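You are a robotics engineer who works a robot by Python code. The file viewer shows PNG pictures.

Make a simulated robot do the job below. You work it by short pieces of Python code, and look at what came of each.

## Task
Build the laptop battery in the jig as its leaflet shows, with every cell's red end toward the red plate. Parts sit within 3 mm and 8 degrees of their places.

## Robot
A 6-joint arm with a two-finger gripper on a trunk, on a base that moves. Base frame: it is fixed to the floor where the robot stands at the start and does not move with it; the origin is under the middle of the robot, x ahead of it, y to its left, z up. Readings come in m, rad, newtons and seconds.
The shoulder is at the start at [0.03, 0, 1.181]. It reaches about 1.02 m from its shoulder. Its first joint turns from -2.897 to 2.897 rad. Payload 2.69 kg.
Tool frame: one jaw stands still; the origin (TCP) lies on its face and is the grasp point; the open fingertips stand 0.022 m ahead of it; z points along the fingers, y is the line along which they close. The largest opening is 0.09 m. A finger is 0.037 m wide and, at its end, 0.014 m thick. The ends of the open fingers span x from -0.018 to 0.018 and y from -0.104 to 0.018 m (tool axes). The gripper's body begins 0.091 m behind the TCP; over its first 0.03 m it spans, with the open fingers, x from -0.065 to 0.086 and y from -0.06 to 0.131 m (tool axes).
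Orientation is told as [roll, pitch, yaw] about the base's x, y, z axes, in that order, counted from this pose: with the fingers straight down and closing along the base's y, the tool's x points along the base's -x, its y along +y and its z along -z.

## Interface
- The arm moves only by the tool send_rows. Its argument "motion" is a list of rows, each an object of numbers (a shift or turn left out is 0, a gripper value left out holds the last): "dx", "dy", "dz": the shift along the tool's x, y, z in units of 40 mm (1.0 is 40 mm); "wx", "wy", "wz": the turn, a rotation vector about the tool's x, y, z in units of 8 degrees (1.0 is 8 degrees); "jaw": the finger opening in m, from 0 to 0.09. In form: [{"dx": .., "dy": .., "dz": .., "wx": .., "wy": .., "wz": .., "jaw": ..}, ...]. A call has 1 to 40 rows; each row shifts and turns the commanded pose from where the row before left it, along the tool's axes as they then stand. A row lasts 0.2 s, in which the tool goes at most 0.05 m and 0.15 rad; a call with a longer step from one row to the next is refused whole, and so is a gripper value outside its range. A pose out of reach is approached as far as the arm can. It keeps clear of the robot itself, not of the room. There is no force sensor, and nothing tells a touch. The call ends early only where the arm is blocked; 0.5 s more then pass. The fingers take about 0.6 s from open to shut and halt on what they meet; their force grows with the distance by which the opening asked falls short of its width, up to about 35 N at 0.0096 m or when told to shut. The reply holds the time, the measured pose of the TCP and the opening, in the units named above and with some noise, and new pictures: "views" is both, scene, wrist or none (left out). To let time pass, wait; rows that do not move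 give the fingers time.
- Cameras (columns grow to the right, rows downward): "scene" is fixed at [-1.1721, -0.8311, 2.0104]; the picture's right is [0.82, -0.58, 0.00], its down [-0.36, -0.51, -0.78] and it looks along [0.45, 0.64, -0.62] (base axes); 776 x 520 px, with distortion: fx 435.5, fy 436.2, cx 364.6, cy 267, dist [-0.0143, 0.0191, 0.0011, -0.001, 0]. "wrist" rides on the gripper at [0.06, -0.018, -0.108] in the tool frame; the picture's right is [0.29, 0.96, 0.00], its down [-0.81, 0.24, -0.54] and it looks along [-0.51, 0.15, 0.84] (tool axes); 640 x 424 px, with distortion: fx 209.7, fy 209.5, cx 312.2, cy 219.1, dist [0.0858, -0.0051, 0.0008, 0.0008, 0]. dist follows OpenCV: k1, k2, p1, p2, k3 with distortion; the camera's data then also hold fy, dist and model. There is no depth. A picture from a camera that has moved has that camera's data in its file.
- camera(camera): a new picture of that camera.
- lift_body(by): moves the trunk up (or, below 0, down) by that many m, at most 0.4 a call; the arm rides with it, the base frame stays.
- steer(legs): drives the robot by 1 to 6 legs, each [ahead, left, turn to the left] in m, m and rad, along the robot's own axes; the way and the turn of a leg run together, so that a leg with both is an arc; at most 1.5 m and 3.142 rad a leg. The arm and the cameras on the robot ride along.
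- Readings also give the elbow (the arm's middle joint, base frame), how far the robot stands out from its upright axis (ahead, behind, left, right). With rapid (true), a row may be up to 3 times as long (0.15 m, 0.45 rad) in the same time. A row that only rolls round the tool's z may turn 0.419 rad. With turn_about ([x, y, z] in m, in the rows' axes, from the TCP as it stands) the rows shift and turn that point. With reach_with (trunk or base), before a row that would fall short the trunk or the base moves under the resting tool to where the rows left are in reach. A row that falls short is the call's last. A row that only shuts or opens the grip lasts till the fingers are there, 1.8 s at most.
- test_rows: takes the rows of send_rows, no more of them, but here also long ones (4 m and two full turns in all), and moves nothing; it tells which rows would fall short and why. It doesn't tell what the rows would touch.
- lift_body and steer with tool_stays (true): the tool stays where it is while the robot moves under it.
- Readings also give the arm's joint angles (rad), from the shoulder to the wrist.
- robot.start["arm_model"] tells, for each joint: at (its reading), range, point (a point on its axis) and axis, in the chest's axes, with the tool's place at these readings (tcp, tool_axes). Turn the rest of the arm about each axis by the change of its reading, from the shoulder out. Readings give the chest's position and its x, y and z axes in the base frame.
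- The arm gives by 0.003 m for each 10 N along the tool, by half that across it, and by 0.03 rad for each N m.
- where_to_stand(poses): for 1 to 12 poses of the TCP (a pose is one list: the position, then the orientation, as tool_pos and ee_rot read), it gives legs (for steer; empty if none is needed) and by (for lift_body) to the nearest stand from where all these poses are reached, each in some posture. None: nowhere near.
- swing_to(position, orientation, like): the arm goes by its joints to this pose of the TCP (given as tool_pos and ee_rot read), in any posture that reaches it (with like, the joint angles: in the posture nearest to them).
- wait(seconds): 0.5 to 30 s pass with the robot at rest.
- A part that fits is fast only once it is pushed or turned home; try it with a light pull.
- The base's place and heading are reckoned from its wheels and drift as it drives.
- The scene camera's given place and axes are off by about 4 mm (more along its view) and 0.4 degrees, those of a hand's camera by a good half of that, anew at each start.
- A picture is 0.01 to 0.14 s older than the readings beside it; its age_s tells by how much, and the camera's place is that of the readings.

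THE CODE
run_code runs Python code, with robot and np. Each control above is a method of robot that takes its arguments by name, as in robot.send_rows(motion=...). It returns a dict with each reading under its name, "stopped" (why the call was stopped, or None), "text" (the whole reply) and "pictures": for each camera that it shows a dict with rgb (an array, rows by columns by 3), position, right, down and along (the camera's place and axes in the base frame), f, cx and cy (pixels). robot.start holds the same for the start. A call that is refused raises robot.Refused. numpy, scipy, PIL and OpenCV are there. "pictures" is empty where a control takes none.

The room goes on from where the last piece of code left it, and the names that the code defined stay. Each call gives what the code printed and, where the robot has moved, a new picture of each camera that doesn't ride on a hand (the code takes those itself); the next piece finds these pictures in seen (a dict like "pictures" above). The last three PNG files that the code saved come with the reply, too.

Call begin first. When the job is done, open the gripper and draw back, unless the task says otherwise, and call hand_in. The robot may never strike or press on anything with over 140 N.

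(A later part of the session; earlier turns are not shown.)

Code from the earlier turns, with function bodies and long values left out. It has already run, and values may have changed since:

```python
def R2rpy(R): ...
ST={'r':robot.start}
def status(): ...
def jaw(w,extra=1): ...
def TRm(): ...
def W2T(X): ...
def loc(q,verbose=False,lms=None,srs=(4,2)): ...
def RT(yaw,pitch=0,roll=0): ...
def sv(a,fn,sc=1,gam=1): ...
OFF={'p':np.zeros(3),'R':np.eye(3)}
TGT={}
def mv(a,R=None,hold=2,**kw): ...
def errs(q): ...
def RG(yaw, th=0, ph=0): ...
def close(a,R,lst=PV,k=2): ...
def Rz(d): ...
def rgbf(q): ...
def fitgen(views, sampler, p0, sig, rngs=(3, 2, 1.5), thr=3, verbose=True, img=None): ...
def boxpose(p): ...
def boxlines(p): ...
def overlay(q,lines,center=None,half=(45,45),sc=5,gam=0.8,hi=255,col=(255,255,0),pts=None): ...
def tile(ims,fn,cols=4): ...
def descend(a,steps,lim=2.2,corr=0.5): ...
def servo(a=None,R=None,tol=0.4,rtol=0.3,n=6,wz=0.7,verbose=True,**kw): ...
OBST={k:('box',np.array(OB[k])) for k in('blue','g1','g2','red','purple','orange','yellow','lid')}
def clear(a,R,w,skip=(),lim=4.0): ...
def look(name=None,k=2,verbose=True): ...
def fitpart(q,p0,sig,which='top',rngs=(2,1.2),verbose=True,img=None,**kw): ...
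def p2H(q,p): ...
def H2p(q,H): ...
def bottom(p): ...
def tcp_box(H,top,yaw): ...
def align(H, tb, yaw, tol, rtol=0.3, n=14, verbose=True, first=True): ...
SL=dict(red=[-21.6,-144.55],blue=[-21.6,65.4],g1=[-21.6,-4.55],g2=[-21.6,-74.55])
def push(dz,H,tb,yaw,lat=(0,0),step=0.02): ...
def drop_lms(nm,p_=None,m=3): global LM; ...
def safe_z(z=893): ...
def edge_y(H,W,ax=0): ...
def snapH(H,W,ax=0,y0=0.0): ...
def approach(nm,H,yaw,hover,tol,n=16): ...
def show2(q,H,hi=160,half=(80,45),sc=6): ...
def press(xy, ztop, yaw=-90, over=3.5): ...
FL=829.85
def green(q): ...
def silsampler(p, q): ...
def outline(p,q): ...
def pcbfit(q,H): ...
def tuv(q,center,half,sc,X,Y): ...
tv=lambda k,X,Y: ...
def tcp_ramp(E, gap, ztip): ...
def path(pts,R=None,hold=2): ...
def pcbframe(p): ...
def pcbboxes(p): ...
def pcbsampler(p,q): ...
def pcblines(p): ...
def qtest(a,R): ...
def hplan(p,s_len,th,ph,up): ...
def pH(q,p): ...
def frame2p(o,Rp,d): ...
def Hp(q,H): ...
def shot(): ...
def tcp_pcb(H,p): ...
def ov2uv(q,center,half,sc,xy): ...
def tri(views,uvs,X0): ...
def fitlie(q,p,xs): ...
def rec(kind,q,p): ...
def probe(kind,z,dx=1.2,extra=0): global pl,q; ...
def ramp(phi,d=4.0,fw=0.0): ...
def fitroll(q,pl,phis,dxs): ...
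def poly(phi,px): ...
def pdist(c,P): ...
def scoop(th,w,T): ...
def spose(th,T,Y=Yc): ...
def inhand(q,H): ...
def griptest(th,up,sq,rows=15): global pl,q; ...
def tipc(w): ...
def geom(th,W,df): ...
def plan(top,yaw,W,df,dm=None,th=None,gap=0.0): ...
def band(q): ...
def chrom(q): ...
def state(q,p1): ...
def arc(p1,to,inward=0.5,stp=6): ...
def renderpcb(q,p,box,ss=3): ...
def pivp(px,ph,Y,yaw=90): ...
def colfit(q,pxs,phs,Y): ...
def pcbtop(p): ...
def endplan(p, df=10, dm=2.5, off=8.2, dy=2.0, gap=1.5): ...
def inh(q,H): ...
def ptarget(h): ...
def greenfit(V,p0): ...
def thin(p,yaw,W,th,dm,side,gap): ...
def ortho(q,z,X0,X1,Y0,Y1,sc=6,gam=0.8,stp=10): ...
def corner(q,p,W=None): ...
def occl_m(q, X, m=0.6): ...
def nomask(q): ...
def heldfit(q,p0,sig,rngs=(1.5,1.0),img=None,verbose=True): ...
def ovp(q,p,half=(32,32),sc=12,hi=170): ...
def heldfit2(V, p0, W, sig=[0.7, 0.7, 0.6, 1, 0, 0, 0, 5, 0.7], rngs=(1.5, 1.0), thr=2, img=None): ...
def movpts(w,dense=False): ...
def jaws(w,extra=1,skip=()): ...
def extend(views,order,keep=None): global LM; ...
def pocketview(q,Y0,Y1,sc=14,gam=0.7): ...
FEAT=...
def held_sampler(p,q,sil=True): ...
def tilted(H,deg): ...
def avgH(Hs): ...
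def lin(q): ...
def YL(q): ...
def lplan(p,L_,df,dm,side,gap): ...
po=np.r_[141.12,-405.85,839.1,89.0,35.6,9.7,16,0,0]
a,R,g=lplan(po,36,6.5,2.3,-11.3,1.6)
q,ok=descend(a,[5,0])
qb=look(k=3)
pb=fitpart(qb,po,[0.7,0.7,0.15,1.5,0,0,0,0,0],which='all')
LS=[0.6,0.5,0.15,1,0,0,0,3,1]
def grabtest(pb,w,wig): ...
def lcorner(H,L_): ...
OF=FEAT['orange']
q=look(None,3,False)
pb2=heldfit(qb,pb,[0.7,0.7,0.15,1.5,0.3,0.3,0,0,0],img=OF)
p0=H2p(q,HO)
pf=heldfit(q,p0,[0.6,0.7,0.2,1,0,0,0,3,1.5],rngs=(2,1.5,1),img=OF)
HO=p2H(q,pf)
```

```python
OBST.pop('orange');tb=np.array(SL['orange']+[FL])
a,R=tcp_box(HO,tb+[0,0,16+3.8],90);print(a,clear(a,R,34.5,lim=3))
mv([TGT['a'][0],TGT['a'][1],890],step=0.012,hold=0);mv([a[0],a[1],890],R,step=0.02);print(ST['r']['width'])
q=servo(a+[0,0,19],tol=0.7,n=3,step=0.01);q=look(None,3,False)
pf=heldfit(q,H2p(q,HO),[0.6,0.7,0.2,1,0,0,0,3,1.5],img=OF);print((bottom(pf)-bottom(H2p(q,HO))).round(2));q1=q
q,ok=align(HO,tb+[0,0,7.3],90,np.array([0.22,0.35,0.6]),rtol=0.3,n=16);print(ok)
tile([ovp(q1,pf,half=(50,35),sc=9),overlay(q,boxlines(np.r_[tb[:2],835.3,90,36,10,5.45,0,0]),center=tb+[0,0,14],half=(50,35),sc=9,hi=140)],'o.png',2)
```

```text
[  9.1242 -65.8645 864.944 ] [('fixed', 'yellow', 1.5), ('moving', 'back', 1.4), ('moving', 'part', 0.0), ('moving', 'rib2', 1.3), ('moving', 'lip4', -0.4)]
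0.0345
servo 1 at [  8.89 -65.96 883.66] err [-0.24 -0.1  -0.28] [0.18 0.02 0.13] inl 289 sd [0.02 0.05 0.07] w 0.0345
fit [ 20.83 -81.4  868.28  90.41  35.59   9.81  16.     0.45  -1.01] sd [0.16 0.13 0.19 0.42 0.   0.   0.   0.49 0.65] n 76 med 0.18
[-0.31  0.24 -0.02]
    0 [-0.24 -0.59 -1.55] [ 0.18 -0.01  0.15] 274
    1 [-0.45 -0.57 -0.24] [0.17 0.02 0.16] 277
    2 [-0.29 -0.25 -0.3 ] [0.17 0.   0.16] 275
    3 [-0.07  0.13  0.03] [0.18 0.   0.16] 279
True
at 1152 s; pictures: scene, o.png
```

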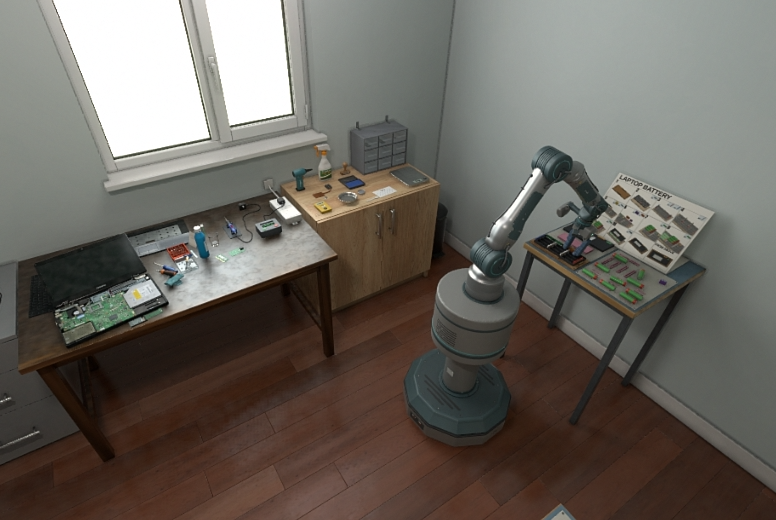

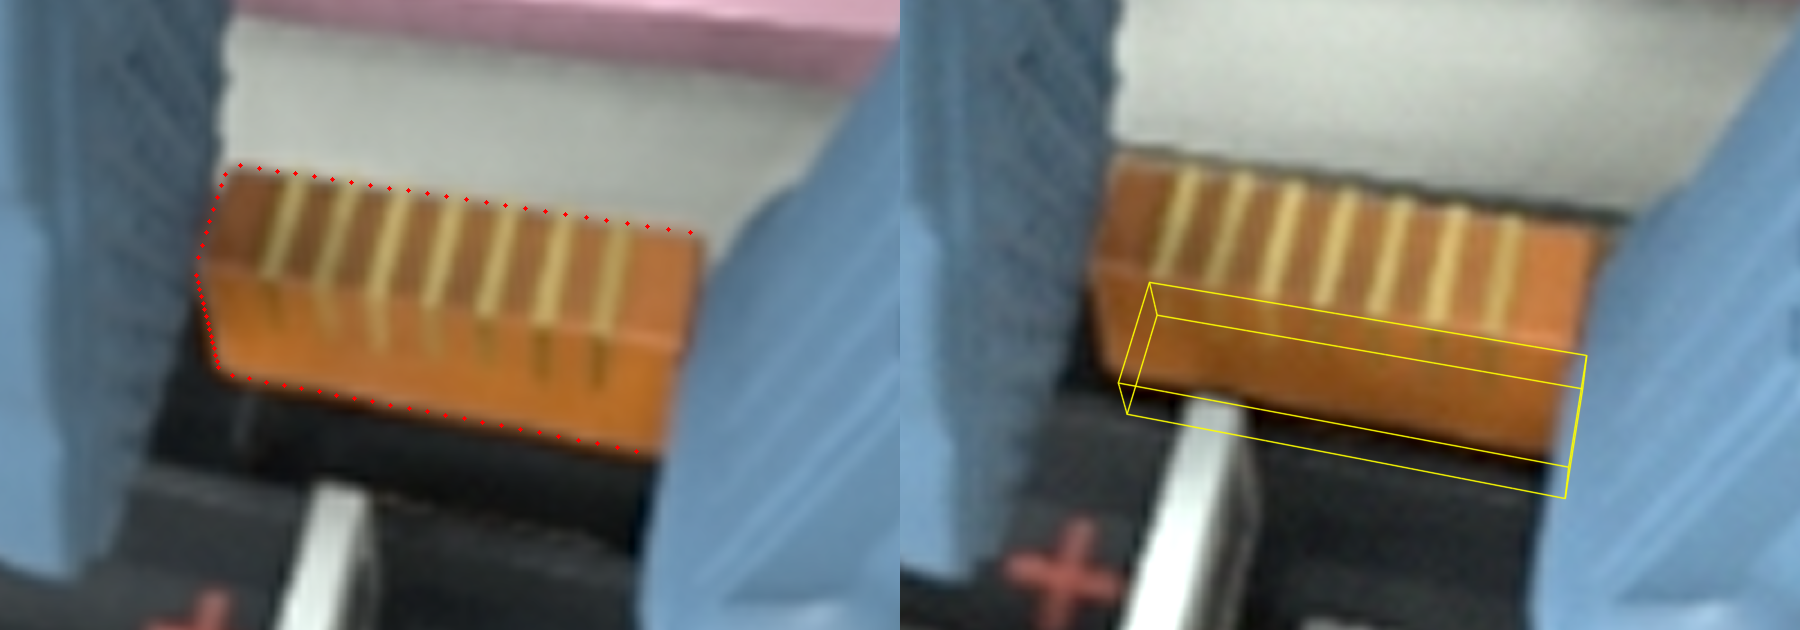

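```python
q,e,eb=push(3.4,HO,tb,90,lat=(0.2,-0.2));q=look(None,3,False)
pe=H2p(q,HO);pf=heldfit(q,pe,[0.6,0.7,0.2,1,0,0,0,3,1.5],img=OF);print((pf-pe)[[0,1,2,3,7,8]].round(2))
tile([ovp(q,pe,half=(50,35),sc=9)],'o.png',1)
```

```text
push 3.4 bottom vs seat [ 0.42 -0.35  3.86] tool err [ 0.19 -0.27  0.01] [ 0.21 -0.04  0.02] w 0.0345
fit [ 22.17 -81.61 849.79  90.03  35.59   9.81  16.     3.85  -0.78] sd [0.17 0.13 0.19 0.45 0.   0.   0.   0.63 0.71] n 71 med 0.43
[ 0.53  0.2   0.08  0.01  3.9  -0.58]
at 1153 s; pictures: scene, o.png
```

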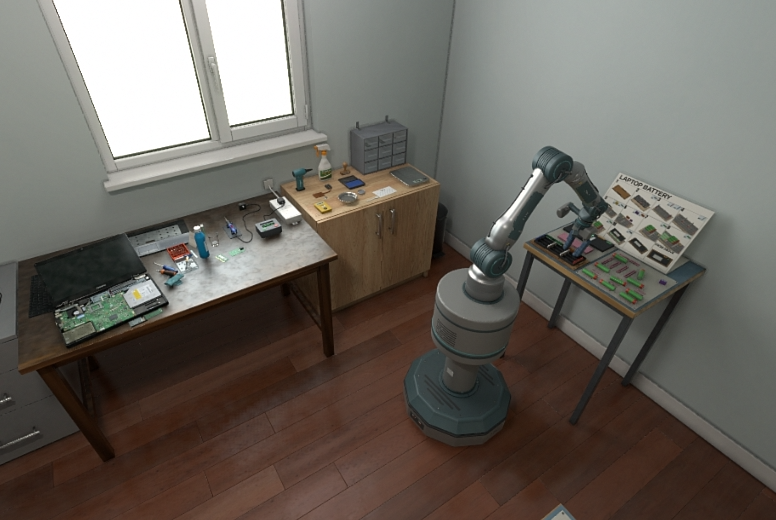

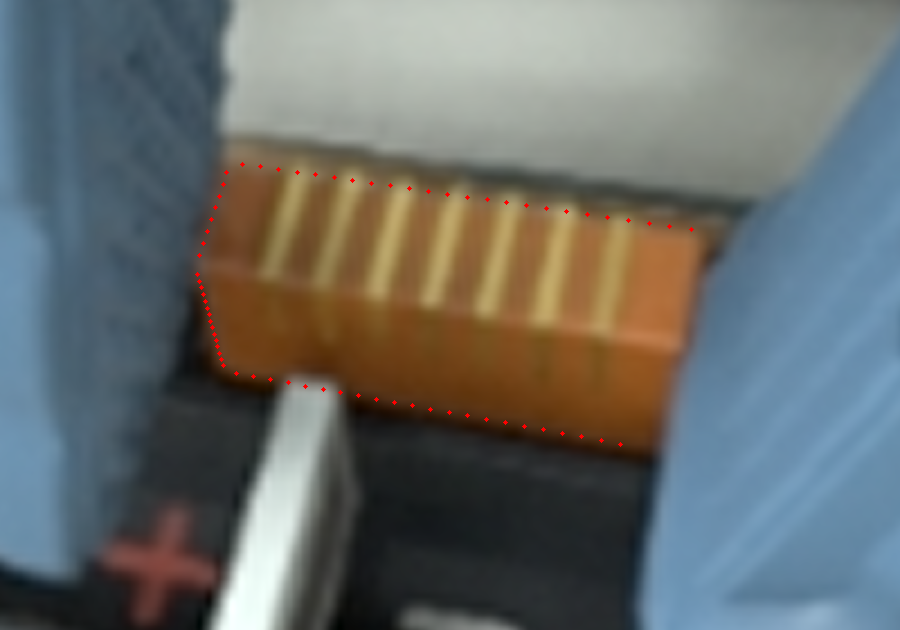

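```python
jaw(0.037,2);q1=look(None,2,False);a_=TGT['a'].copy()
mv(a_+[0,0.5,2],step=0.002,hold=0);mv(a_+[0,0.5,22],step=0.006);q2=look(None,2,False)
seat=np.r_[tb[:2],FL+16,90,35.6,9.8,16,0,0]
tile([overlay(v,boxlines(seat),center=tb+[0,0,14],half=(50,35),sc=9,hi=160) for v in(q1,q2)],'o.png',2)
p_=fitpart(q2,seat,[0.5,0.5,0.7,1,0,0,0,2,2])
if abs(p_[2]-845.9)<1.2:
    OBST['orange']=('box',np.r_[tb[:2],FL+16.3,90,36,10,16.3])
    mv([15.4,-82,890],RT(-90),hold=0);q=press([21.2,-81.4],845.9,yaw=-90,over=3.0);safe_z(893)
```

```text
fit [ 21.22 -81.27 846.47  90.22  35.6    9.8   16.    -3.92   0.17] sd [0.26 0.16 0.49 0.68 0.   0.   0.   1.12 1.31] n 57 med 0.34
  press 0 tip z 847.13 [1.  0.3 1.2] [ 0.01 -0.01 -0.12]
  press -1.5 tip z 847.09 [1.1 0.3 2.7] [-0.03  0.   -0.14]
  press -3.0 tip z 846.97 [1.1 0.4 4.1] [-0.04 -0.06 -0.14]
at 1166 s; pictures: scene, o.png
```

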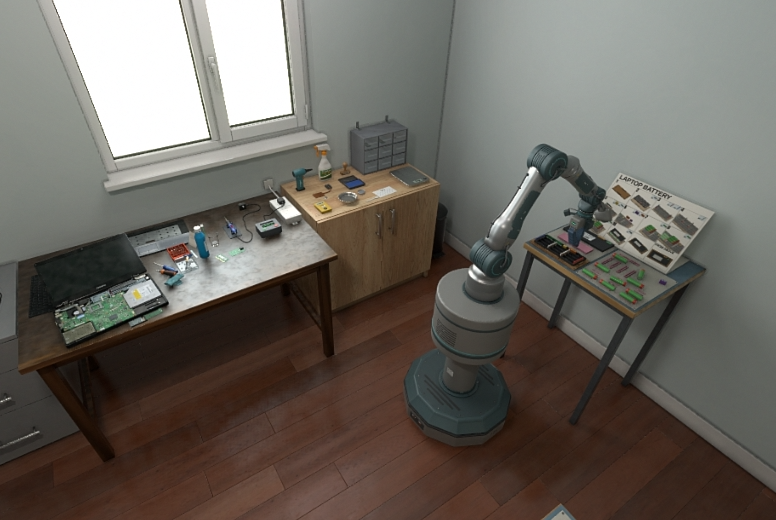

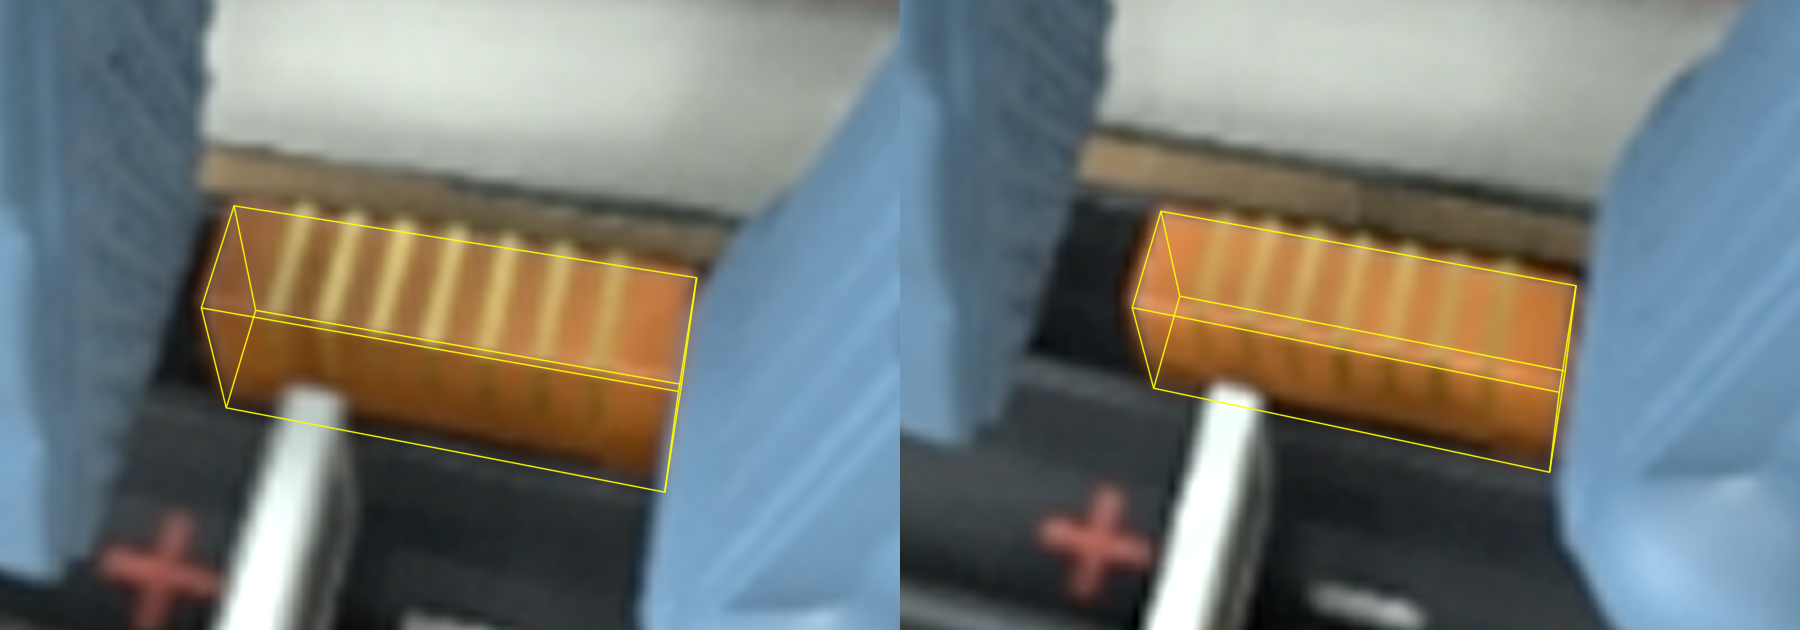

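```python
FEAT['purple']=lambda q:np.ascontiguousarray((rgbf(q)[...,0]+rgbf(q)[...,2])/2-rgbf(q)[...,1]);PF=FEAT['purple']
pp=np.r_[173.74,-417.42,839.1,101.45,23.6,9.8,16,0,0];OBST['purple']=('box',pp)
a,R,g=lplan(pp,24,6.5,1.7,8.2,1.6);print(a,g,clear(a,R,g['w']+4,skip=('purple',),lim=6));drop_lms('purple')
mv([100,-250,895],RT(-30),hold=0);mv([a[0],a[1],895],R,hold=0);jaw((g['w']+4.2)*1e-3,1)
q=servo(a+[0,0,12],tol=0.6,n=5);q,ok=descend(a,[5,0]);assert ok
q=servo(a-g['hy']*1.6,tol=0.45,n=5)
qb=look(k=3);pb=heldfit(qb,pp,[0.7,0.9,0.15,1.5,0.3,0.3,0,0,0],rngs=(2,1.5,1),img=PF);lcorner(p2H(qb,pb),24)
tile([overlay(qb,[],center=boxpose(pb)[0],half=(45,30),sc=9,hi=200),ovp(qb,pb,half=(45,30),sc=9,hi=200)],'o.png',2)
```

```text
[ 179.6561 -405.322   854.1426] {'w': 23.2, 'th': 14.0, 'dm': np.float64(1.7), 'hy': array([-0.1985,  0.9801,  0.    ])} [('moving', 'mat', 5.6)]
would fall short: row 6 (row 6: the arm is stretched; short by 0.019 m and 0.087 rad; no clear posture reaches the last pose from here; it does with the base 0.071 m ahead and -0.071 to the left; it does with the tool turned by [-0.524, -0.07, 0.0] rad about the base axes; with reach_with the robot looks for a place from which the rows are in reach)
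Traceback (most recent call last):
  File "code170", line 5, in <module>
    mv([100,-250,895],RT(-30),hold=0);mv([a[0],a[1],895],R,hold=0);jaw((g['w']+4.2)*1e-3,1)
                                      ~~^^^^^^^^^^^^^^^^^^^^^^^^^^
  File "code37", line 6, in mv
    r=go(T2W(a)+OFF['p'],OFF['R']@R,hold=hold,**kw);TGT['a'],TGT['R']=a,R;return r
  File "code37", line 26, in go
    if 'every row is in reach' not in t: print(t);raise Short()
                                                  ^^^^^^^^^^^^^
Short
at 1168 s; pictures: scene
```

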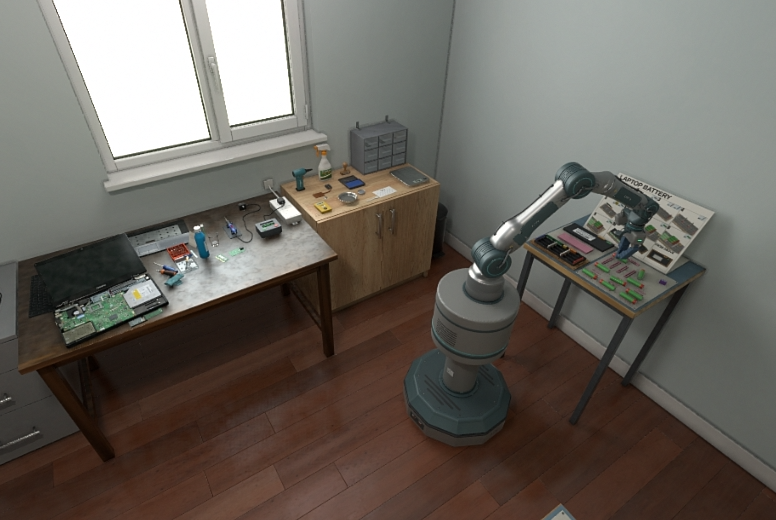

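```python
yw=pp[3]-270
a,R,g=plan(pp[:3]+Rz(yw)@[8.2,0,0],yw,24,6.5,1.7,gap=1.6);print(a,g,clear(a,R,g['w']+4,skip=('purple',),lim=6))
mv([130,-350,895],RT(-100),hold=0);mv([a[0],a[1],895],R,hold=0);jaw((g['w']+4.2)*1e-3,1);status()
q=servo(a+[0,0,12],tol=0.6,n=4);q=look(None,3,False)
p1=heldfit(q,pp,[1.2,1.2,0.15,1.5,0,0,0,0,0],rngs=(3,2,1.5,1),img=PF)
tile([overlay(q,boxlines(pp),center=boxpose(pp)[0],half=(45,35),sc=9,hi=200),ovp(q,p1,half=(45,35),sc=9,hi=200)],'o.png',2)
```

```text
[ 167.8239 -429.518   854.1426] {'w': 23.2, 'th': 14.0, 'dm': np.float64(1.7), 'hy': array([ 0.1985, -0.9801,  0.    ])} [('moving', 'mat', 5.6)]
t 1174.7 pos [ 0.6472 -0.4377  0.8977] rpy [  13.98    0.06 -172.23] w 0.0269 q [ 0.56  0.89  0.    0.93 -0.2   1.16  2.52]
servo 3 at [ 167.11 -429.99  865.41] err [-0.71 -0.47 -0.73] [0.25 0.06 0.23] inl 0 sd [0.72 0.72 0.71] w 0.0269
fit [ 173.21 -416.64  839.1   101.42   23.6     9.8    16.      0.      0.  ] sd [0.07 0.1  0.15 0.46 0.   0.   0.   0.   0.  ] n 76 med 0.23
at 1178 s; pictures: scene, o.png
```

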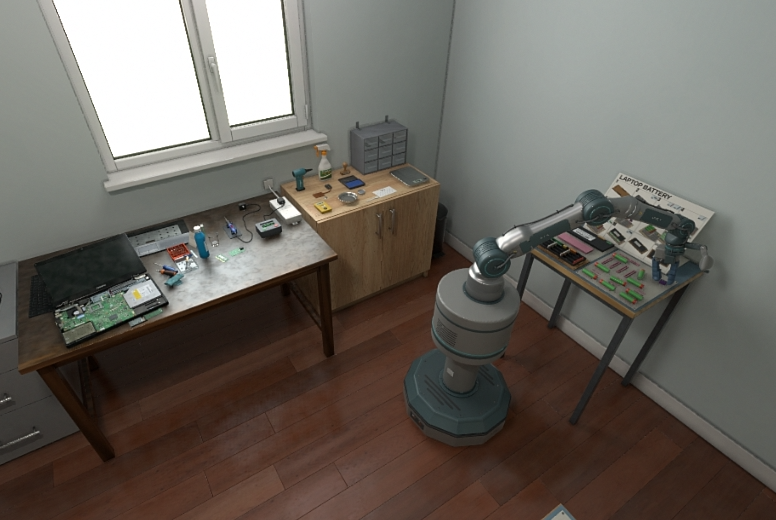

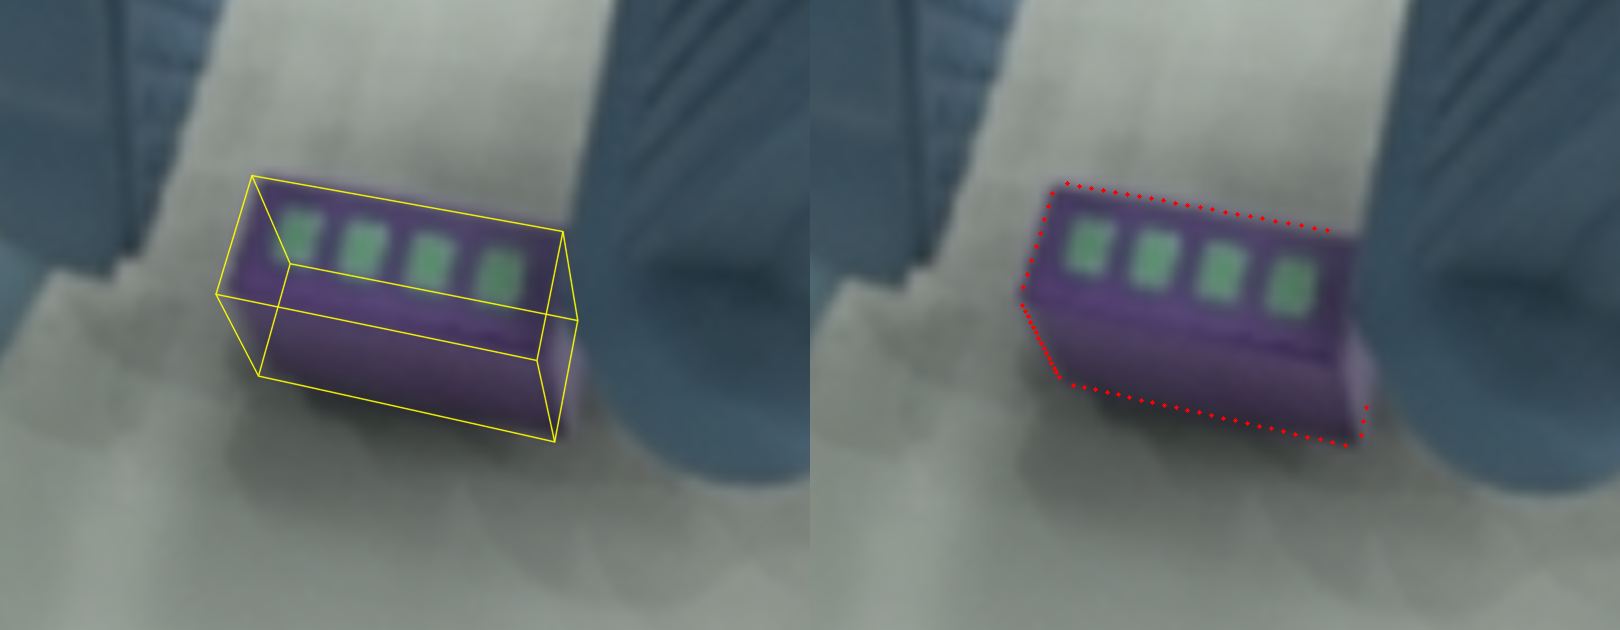

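```python
import inspect
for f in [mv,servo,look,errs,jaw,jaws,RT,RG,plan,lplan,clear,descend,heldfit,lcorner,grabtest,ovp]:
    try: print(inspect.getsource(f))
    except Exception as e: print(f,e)
print(a,R,g,p1,pp)
print(OBST.keys())
```

```text
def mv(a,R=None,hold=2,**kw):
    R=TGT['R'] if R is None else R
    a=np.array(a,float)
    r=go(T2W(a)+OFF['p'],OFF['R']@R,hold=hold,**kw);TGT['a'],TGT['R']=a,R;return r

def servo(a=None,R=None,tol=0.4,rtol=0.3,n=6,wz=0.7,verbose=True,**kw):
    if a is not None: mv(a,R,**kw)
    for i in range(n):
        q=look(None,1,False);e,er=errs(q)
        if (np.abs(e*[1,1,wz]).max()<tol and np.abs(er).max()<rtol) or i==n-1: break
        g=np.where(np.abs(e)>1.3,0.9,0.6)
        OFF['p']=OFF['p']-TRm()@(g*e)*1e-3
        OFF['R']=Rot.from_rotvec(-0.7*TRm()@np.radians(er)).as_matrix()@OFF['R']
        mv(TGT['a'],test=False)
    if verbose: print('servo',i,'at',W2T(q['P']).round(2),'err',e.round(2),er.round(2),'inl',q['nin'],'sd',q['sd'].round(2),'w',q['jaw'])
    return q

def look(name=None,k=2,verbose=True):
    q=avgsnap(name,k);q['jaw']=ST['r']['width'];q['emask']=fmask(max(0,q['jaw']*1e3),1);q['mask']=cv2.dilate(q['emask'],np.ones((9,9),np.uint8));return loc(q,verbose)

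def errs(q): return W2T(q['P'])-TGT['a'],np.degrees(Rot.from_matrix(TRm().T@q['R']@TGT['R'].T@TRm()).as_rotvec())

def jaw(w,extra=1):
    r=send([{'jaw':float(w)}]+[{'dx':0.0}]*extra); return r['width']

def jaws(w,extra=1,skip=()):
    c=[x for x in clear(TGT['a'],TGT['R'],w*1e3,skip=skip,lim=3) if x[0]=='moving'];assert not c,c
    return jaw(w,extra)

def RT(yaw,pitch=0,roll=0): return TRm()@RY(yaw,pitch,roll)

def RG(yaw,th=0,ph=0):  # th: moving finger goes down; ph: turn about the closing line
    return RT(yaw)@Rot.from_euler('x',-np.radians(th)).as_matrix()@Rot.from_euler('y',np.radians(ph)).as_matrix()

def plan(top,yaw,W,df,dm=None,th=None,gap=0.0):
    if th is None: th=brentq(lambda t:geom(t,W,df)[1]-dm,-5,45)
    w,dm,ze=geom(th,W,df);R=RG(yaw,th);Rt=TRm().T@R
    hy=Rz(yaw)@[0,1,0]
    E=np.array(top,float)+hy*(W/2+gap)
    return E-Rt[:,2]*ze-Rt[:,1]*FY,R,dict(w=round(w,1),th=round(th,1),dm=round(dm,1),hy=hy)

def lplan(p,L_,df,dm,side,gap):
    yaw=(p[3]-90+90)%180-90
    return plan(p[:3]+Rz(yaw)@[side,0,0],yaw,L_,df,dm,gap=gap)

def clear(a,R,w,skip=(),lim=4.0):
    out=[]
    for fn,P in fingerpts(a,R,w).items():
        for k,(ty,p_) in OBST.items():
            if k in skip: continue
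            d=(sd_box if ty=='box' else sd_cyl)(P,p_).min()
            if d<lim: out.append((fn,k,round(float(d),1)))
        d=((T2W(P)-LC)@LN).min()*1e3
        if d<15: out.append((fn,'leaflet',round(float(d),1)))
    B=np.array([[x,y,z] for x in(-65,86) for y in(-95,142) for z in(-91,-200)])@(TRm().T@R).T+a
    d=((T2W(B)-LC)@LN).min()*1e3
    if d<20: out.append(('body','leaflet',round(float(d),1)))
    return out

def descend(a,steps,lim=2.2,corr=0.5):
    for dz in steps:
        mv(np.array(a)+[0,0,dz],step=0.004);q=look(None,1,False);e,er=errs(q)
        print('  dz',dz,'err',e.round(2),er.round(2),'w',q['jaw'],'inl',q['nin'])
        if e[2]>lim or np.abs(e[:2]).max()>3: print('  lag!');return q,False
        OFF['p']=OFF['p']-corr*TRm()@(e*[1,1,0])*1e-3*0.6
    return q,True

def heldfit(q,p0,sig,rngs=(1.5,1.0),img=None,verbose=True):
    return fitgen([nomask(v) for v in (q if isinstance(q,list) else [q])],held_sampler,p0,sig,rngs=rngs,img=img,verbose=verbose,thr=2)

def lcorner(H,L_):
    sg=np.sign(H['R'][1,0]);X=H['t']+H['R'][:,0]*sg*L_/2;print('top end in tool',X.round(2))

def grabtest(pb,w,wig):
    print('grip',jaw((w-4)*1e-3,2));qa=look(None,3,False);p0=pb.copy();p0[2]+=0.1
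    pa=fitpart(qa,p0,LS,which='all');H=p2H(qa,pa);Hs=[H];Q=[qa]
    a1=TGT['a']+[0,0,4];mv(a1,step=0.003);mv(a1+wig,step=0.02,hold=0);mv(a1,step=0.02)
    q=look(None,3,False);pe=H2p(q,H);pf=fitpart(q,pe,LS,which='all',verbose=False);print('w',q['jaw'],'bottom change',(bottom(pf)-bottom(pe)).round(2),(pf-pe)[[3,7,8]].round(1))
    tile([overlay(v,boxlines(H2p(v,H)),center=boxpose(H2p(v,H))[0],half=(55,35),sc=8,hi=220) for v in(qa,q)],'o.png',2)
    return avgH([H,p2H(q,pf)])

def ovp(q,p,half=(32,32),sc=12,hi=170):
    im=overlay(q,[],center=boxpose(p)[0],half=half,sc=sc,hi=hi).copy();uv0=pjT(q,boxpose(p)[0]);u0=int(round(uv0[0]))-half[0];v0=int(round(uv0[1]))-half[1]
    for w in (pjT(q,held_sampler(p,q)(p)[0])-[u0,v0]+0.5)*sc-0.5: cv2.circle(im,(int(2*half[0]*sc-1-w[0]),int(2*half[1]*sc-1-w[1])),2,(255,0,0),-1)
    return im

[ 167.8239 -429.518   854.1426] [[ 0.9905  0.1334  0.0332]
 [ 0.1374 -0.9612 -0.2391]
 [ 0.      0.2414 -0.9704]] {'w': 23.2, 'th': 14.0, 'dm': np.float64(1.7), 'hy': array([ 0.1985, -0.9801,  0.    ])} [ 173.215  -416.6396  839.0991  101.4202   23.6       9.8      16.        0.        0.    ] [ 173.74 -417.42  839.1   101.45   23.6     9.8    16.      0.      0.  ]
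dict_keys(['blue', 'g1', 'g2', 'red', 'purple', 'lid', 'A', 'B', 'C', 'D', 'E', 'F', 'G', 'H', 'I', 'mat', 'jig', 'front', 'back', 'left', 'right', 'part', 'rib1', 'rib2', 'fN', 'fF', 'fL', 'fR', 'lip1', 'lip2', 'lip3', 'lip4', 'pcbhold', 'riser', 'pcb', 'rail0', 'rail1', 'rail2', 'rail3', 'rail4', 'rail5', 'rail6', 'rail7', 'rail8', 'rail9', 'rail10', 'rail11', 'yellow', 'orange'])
at 1178 s; pictures: none, as the robot has not moved
```

```python
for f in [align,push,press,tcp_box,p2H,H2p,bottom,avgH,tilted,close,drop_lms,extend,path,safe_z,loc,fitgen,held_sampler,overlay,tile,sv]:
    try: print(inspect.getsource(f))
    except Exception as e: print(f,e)
q=look(None,2,True)
print(W2T(q['P']),TGT['a'],OFF)
tile([overlay(q,boxlines(p1),center=boxpose(p1)[0],half=(90,70),sc=5,hi=220),ovp(q,p1)],'o.png',2)
print(SL,PF)
```

```text
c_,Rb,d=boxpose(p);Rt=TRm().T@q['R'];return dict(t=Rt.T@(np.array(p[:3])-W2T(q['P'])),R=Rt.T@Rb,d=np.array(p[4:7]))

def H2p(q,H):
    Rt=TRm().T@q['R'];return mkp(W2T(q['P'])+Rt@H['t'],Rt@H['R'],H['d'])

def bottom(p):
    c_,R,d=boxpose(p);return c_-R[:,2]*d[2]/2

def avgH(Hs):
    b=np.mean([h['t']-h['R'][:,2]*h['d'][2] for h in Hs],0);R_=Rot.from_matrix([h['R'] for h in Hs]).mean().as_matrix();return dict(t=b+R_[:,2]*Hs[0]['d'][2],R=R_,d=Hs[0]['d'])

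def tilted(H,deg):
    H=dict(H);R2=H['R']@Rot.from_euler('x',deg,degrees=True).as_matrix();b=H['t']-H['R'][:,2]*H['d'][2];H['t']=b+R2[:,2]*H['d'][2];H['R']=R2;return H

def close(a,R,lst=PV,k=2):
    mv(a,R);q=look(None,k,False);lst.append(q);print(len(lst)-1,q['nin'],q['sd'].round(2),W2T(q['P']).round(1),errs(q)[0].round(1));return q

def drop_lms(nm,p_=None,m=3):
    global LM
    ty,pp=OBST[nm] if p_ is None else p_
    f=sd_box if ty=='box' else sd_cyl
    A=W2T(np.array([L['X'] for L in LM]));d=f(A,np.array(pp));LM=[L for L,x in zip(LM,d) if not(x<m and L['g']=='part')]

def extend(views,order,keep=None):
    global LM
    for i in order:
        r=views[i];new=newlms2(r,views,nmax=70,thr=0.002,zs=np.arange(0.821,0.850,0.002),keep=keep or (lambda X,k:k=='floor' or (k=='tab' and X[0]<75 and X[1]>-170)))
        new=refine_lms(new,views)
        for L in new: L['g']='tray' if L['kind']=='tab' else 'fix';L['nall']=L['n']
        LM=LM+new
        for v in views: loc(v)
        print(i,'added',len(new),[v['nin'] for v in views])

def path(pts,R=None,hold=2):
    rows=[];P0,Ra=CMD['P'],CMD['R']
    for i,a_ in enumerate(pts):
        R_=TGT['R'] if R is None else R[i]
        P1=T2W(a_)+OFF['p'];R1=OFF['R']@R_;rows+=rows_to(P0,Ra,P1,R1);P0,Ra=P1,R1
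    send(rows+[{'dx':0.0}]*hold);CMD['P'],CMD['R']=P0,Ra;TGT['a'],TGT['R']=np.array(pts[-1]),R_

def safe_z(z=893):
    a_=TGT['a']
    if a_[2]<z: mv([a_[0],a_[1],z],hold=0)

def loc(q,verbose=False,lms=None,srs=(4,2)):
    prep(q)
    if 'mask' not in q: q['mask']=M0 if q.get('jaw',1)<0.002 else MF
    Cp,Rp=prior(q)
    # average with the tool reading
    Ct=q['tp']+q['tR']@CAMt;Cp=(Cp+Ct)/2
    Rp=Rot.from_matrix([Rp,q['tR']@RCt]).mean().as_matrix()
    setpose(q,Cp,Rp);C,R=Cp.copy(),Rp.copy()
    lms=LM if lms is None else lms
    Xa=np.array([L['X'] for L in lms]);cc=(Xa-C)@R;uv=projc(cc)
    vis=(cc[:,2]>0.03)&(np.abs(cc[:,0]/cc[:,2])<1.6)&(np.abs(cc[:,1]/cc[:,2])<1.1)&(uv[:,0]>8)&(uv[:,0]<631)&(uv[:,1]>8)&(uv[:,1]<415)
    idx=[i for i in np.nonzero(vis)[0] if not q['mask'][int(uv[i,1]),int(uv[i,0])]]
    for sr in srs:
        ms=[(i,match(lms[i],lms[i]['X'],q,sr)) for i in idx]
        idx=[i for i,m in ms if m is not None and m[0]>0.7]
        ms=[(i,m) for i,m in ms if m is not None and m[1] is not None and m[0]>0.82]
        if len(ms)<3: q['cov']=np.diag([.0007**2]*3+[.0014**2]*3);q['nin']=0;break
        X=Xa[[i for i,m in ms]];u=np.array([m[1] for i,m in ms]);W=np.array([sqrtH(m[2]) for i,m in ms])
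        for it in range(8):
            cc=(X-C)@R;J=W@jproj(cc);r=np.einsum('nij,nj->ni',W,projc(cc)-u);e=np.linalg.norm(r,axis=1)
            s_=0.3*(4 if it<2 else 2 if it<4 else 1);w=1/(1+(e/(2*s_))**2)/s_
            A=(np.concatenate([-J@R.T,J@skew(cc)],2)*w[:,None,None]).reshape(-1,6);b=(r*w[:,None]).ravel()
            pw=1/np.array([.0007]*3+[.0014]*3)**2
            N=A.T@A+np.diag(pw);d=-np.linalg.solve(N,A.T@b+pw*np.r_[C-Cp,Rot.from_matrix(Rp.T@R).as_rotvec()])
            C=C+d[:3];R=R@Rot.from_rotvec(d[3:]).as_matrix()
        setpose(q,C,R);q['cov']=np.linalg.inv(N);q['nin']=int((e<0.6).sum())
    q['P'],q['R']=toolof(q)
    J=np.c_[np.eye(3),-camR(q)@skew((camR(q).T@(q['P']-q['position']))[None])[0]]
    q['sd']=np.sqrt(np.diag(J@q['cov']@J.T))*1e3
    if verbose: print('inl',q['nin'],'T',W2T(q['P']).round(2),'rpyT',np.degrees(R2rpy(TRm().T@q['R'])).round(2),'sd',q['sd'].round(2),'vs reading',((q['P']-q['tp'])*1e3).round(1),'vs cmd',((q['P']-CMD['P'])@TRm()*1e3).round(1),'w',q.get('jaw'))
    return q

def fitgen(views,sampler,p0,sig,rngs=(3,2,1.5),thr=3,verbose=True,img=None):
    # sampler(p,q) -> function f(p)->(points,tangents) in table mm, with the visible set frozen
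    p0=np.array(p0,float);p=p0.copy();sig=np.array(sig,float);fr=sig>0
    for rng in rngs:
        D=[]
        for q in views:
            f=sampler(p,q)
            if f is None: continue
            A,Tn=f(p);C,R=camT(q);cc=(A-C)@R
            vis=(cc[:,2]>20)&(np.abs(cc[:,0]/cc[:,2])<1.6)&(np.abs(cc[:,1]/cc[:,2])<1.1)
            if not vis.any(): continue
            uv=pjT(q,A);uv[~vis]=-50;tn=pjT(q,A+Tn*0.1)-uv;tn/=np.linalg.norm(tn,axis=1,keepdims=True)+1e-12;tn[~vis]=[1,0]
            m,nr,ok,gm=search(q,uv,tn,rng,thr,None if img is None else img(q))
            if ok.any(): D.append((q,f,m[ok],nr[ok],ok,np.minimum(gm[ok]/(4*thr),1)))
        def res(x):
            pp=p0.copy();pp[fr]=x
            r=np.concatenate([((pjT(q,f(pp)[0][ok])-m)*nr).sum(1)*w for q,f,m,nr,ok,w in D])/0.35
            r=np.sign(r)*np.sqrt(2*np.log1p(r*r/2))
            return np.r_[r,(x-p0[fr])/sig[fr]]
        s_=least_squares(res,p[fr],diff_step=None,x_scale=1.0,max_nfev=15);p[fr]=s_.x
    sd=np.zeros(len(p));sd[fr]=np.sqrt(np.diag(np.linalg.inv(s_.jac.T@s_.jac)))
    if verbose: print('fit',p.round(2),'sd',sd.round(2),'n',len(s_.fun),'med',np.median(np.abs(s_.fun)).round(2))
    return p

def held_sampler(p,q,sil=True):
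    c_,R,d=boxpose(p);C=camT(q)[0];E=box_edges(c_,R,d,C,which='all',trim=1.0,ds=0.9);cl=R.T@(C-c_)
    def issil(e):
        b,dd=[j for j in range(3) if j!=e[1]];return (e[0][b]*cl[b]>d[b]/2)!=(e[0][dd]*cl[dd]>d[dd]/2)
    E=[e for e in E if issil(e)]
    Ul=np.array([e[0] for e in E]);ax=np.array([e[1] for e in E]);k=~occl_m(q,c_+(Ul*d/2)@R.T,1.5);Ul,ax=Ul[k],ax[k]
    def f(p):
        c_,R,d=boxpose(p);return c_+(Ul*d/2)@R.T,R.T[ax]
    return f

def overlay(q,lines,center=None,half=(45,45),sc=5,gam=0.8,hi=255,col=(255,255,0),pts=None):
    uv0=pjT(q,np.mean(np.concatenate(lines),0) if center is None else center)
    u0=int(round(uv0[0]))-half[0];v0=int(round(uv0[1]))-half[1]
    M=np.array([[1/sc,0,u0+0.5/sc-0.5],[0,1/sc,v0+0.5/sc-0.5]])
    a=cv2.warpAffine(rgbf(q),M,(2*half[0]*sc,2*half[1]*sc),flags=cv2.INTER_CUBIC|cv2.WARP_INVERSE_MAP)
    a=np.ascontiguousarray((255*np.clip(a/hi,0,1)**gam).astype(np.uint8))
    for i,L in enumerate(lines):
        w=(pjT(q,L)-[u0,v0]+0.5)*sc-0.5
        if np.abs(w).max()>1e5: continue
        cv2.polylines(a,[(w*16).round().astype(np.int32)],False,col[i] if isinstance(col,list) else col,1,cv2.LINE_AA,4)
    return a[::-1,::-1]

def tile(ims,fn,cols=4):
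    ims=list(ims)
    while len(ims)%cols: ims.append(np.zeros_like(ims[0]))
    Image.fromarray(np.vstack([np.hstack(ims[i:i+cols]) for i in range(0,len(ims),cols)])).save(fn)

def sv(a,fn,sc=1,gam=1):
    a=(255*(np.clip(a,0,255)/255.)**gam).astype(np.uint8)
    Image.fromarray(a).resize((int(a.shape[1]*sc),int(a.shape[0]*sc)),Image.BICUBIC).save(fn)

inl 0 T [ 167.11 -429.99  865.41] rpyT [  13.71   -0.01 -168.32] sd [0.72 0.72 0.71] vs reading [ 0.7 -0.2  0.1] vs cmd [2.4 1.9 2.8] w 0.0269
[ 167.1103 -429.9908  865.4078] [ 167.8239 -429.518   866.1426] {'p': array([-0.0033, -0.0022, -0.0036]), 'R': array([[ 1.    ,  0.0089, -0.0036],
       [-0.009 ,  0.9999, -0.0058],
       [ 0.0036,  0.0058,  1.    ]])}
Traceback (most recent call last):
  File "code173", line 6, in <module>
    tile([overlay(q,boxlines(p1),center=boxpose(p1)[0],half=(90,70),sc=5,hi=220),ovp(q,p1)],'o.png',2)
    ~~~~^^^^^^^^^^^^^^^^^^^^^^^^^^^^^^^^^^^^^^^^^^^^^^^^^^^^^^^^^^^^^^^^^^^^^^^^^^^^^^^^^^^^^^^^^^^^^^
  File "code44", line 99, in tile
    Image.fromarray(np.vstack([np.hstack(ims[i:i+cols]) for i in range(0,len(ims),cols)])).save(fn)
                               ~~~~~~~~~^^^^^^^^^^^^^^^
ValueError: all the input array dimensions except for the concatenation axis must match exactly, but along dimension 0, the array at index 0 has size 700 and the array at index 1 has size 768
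at 1178 s; pictures: none, as the robot has not moved
```

```python
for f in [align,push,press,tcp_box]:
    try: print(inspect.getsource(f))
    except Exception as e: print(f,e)
tile([overlay(q,boxlines(p1),center=boxpose(p1)[0],half=(77,77),sc=5,hi=220)[:768,:768],ovp(q,p1)],'o.png',2)
print(SL)
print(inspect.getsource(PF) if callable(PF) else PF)
```

```text
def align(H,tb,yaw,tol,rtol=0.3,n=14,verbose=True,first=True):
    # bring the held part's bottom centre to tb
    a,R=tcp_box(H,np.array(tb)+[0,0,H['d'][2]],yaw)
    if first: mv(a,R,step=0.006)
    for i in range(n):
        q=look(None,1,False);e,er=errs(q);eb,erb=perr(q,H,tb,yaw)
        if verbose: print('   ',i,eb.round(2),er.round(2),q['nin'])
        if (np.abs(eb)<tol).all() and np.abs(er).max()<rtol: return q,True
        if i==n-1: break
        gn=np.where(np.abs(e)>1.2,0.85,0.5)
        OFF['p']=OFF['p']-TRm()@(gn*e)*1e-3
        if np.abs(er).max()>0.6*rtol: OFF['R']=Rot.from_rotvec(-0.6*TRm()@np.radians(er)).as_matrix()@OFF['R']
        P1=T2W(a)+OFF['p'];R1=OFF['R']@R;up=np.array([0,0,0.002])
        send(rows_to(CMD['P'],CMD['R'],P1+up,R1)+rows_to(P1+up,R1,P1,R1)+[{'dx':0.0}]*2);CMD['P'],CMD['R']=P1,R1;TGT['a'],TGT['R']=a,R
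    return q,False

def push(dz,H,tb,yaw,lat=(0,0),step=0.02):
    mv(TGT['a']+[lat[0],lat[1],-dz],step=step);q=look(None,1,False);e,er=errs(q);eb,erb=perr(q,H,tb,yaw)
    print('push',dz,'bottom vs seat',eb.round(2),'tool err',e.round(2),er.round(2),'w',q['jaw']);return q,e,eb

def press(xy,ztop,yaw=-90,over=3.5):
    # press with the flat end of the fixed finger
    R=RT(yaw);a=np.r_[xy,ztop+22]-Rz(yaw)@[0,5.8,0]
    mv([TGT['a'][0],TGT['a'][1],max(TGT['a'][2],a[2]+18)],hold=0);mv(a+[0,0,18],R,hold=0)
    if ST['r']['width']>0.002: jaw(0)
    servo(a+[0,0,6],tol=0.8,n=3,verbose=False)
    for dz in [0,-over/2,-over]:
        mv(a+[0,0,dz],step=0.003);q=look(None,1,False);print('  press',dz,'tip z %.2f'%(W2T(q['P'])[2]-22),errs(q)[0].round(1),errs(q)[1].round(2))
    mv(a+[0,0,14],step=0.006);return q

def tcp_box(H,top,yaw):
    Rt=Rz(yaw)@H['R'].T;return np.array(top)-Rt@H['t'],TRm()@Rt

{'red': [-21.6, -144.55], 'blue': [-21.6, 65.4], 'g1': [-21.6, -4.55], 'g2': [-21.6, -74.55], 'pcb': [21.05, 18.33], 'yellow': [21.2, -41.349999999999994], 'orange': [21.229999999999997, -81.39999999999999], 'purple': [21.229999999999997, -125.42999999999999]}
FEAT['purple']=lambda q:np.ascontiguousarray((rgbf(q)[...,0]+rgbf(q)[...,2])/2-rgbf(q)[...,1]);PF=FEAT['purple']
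at 1178 s; pictures: o.png
```

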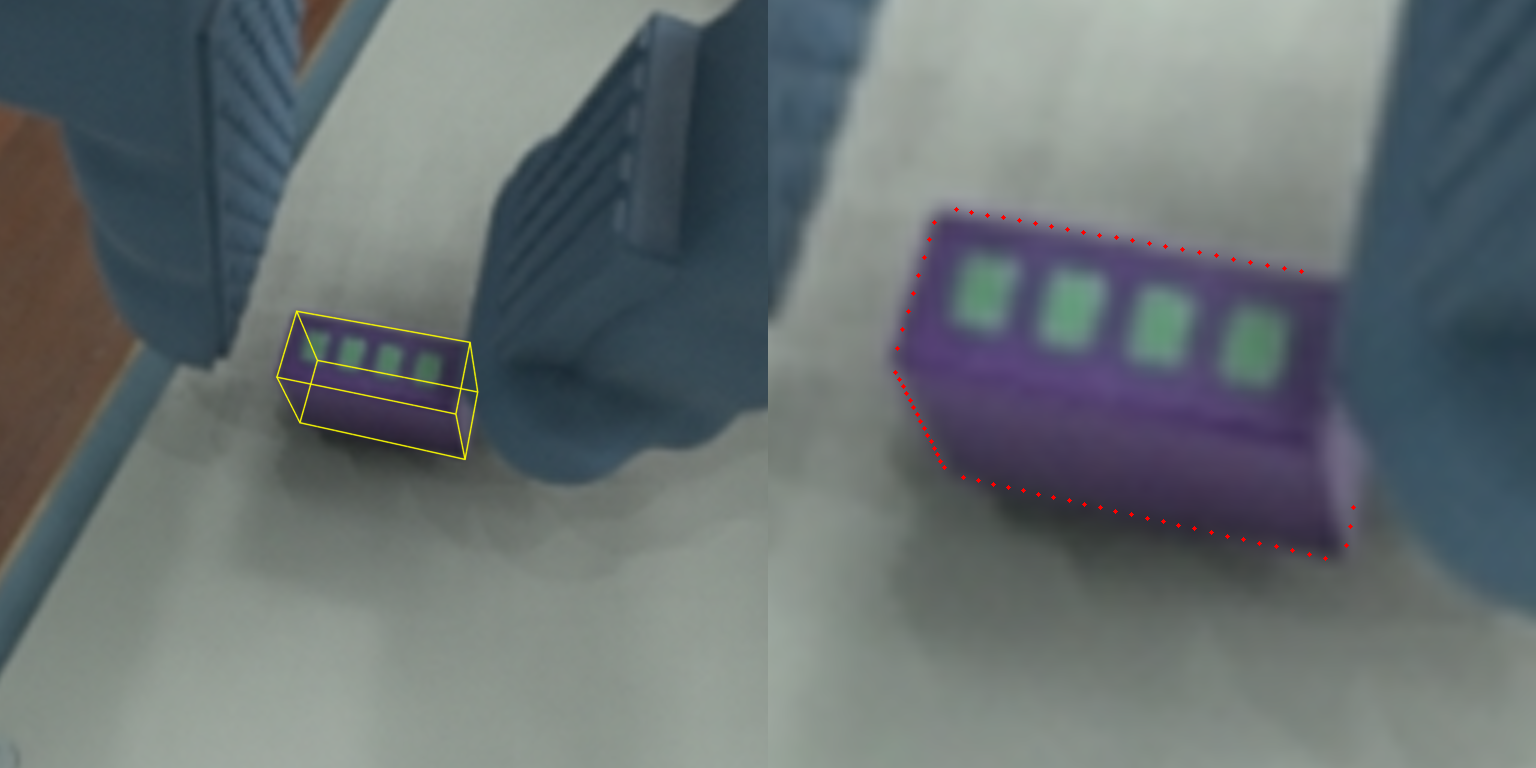

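```python
a,R,g=lplan(p1,23.6,6.5,1.7,8.2,1.6)
print(a,g, np.degrees(R2rpy(TRm().T@R)))
```

```text
[ 179.1929 -404.8195  854.1164] {'w': 22.8, 'th': 14.3, 'dm': np.float64(1.7), 'hy': array([-0.198 ,  0.9802,  0.    ])} [14.2829  0.     11.4202]
at 1178 s; pictures: none, as the robot has not moved
```

```python
def pplan(p,gap):
    yaw=p[3]+90-360
    return plan(p[:3]+Rz(yaw)@[8.2,0,0],yaw,24,6.5,1.7,gap=gap)
print(pplan(pp,1.6))
a,R,g=pplan(p1,1.6);print(a,g)
print(clear(a,R,26.9))
SGp=[2,2,0.01,3,0,0,0,0,0]
e,er=errs(q);OFF['p']=OFF['p']-TRm()@e*1e-3*0.6
for dz in (7,3,0):
    mv(a+[0,0,dz],R,step=0.004);q=look(None,2,False);pf=heldfit(q,p1,SGp,img=PF,rngs=(2.5,1.5,1));H=p2H(q,pf);print(dz,errs(q)[0].round(2),errs(q)[1].round(2),'inl',q['nin']);lcorner(H,24)
    e,er=errs(q)
    if abs(e[2])>2.2: break
tile([ovp(q,pf)],'o.png',1)
```

```text
(array([ 167.8239, -429.518 ,  854.1426]), array([[ 0.9905,  0.1334,  0.0332],
       [ 0.1374, -0.9612, -0.2391],
       [ 0.    ,  0.2414, -0.9704]]), {'w': 23.2, 'th': 14.0, 'dm': np.float64(1.7), 'hy': array([ 0.1985, -0.9801,  0.    ])})
[ 167.2926 -428.7345  854.1417] {'w': 23.2, 'th': 14.0, 'dm': np.float64(1.7), 'hy': array([ 0.198 , -0.9802,  0.    ])}
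[('fixed', 'purple', 2.0), ('moving', 'purple', 3.0)]
fit [ 174.49 -416.84  839.1   101.03   23.6     9.8    16.      0.      0.  ] sd [0.05 0.08 0.01 0.47 0.   0.   0.   0.   0.  ] n 77 med 0.3
7 [ 1.33 -0.49 -1.27] [0.18 0.08 0.2 ] inl 0
top end in tool [ 8.13 -3.93 20.42]
fit [ 173.44 -416.26  839.1   101.05   23.6     9.8    16.      0.      0.  ] sd [0.05 0.08 0.01 0.44 0.   0.   0.   0.   0.  ] n 75 med 0.17
3 [ 1.36 -0.25 -0.42] [0.2  0.05 0.24] inl 0
top end in tool [ 7.13 -3.7  17.24]
fit [ 173.94 -416.09  839.1   100.97   23.6     9.8    16.      0.      0.  ] sd [0.05 0.08 0.01 0.43 0.   0.   0.   0.   0.  ] n 77 med 0.29
0 [ 1.08 -0.06 -1.53] [0.15 0.03 0.23] inl 0
top end in tool [ 7.87 -2.56 13.28]
at 1180 s; pictures: scene, o.png
```

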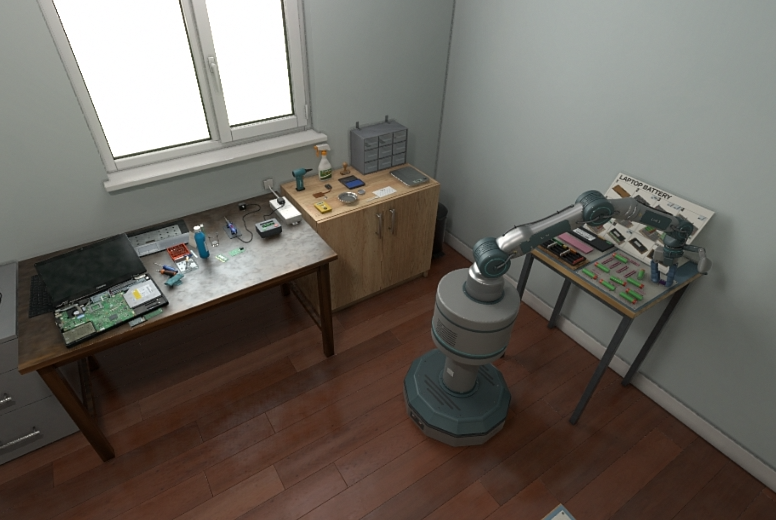

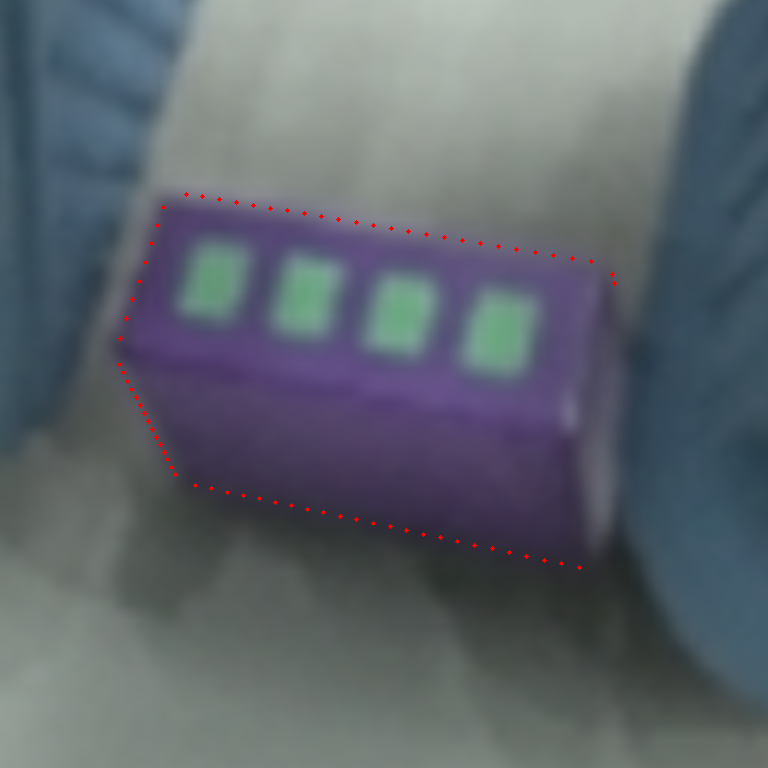

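```python
mv(a-g['hy']*1.6+[0,0,0.5],step=0.004);q=look(None,3,False);pf=heldfit(q,pf,SGp,img=PF,rngs=(2.5,1.5,1));H=p2H(q,pf);print(errs(q)[0].round(2),errs(q)[1].round(2));lcorner(H,24)
pb=pf.copy();qb=q
tile([ovp(q,pf)],'o.png',1)
```

```text
fit [ 173.59 -416.49  839.1   101.06   23.6     9.8    16.      0.      0.  ] sd [0.05 0.08 0.01 0.43 0.   0.   0.   0.   0.  ] n 81 med 0.21
[ 1.15 -0.83 -0.32] [0.17 0.01 0.26]
top end in tool [ 7.55 -1.85 15.23]
at 1181 s; pictures: scene, o.png
```

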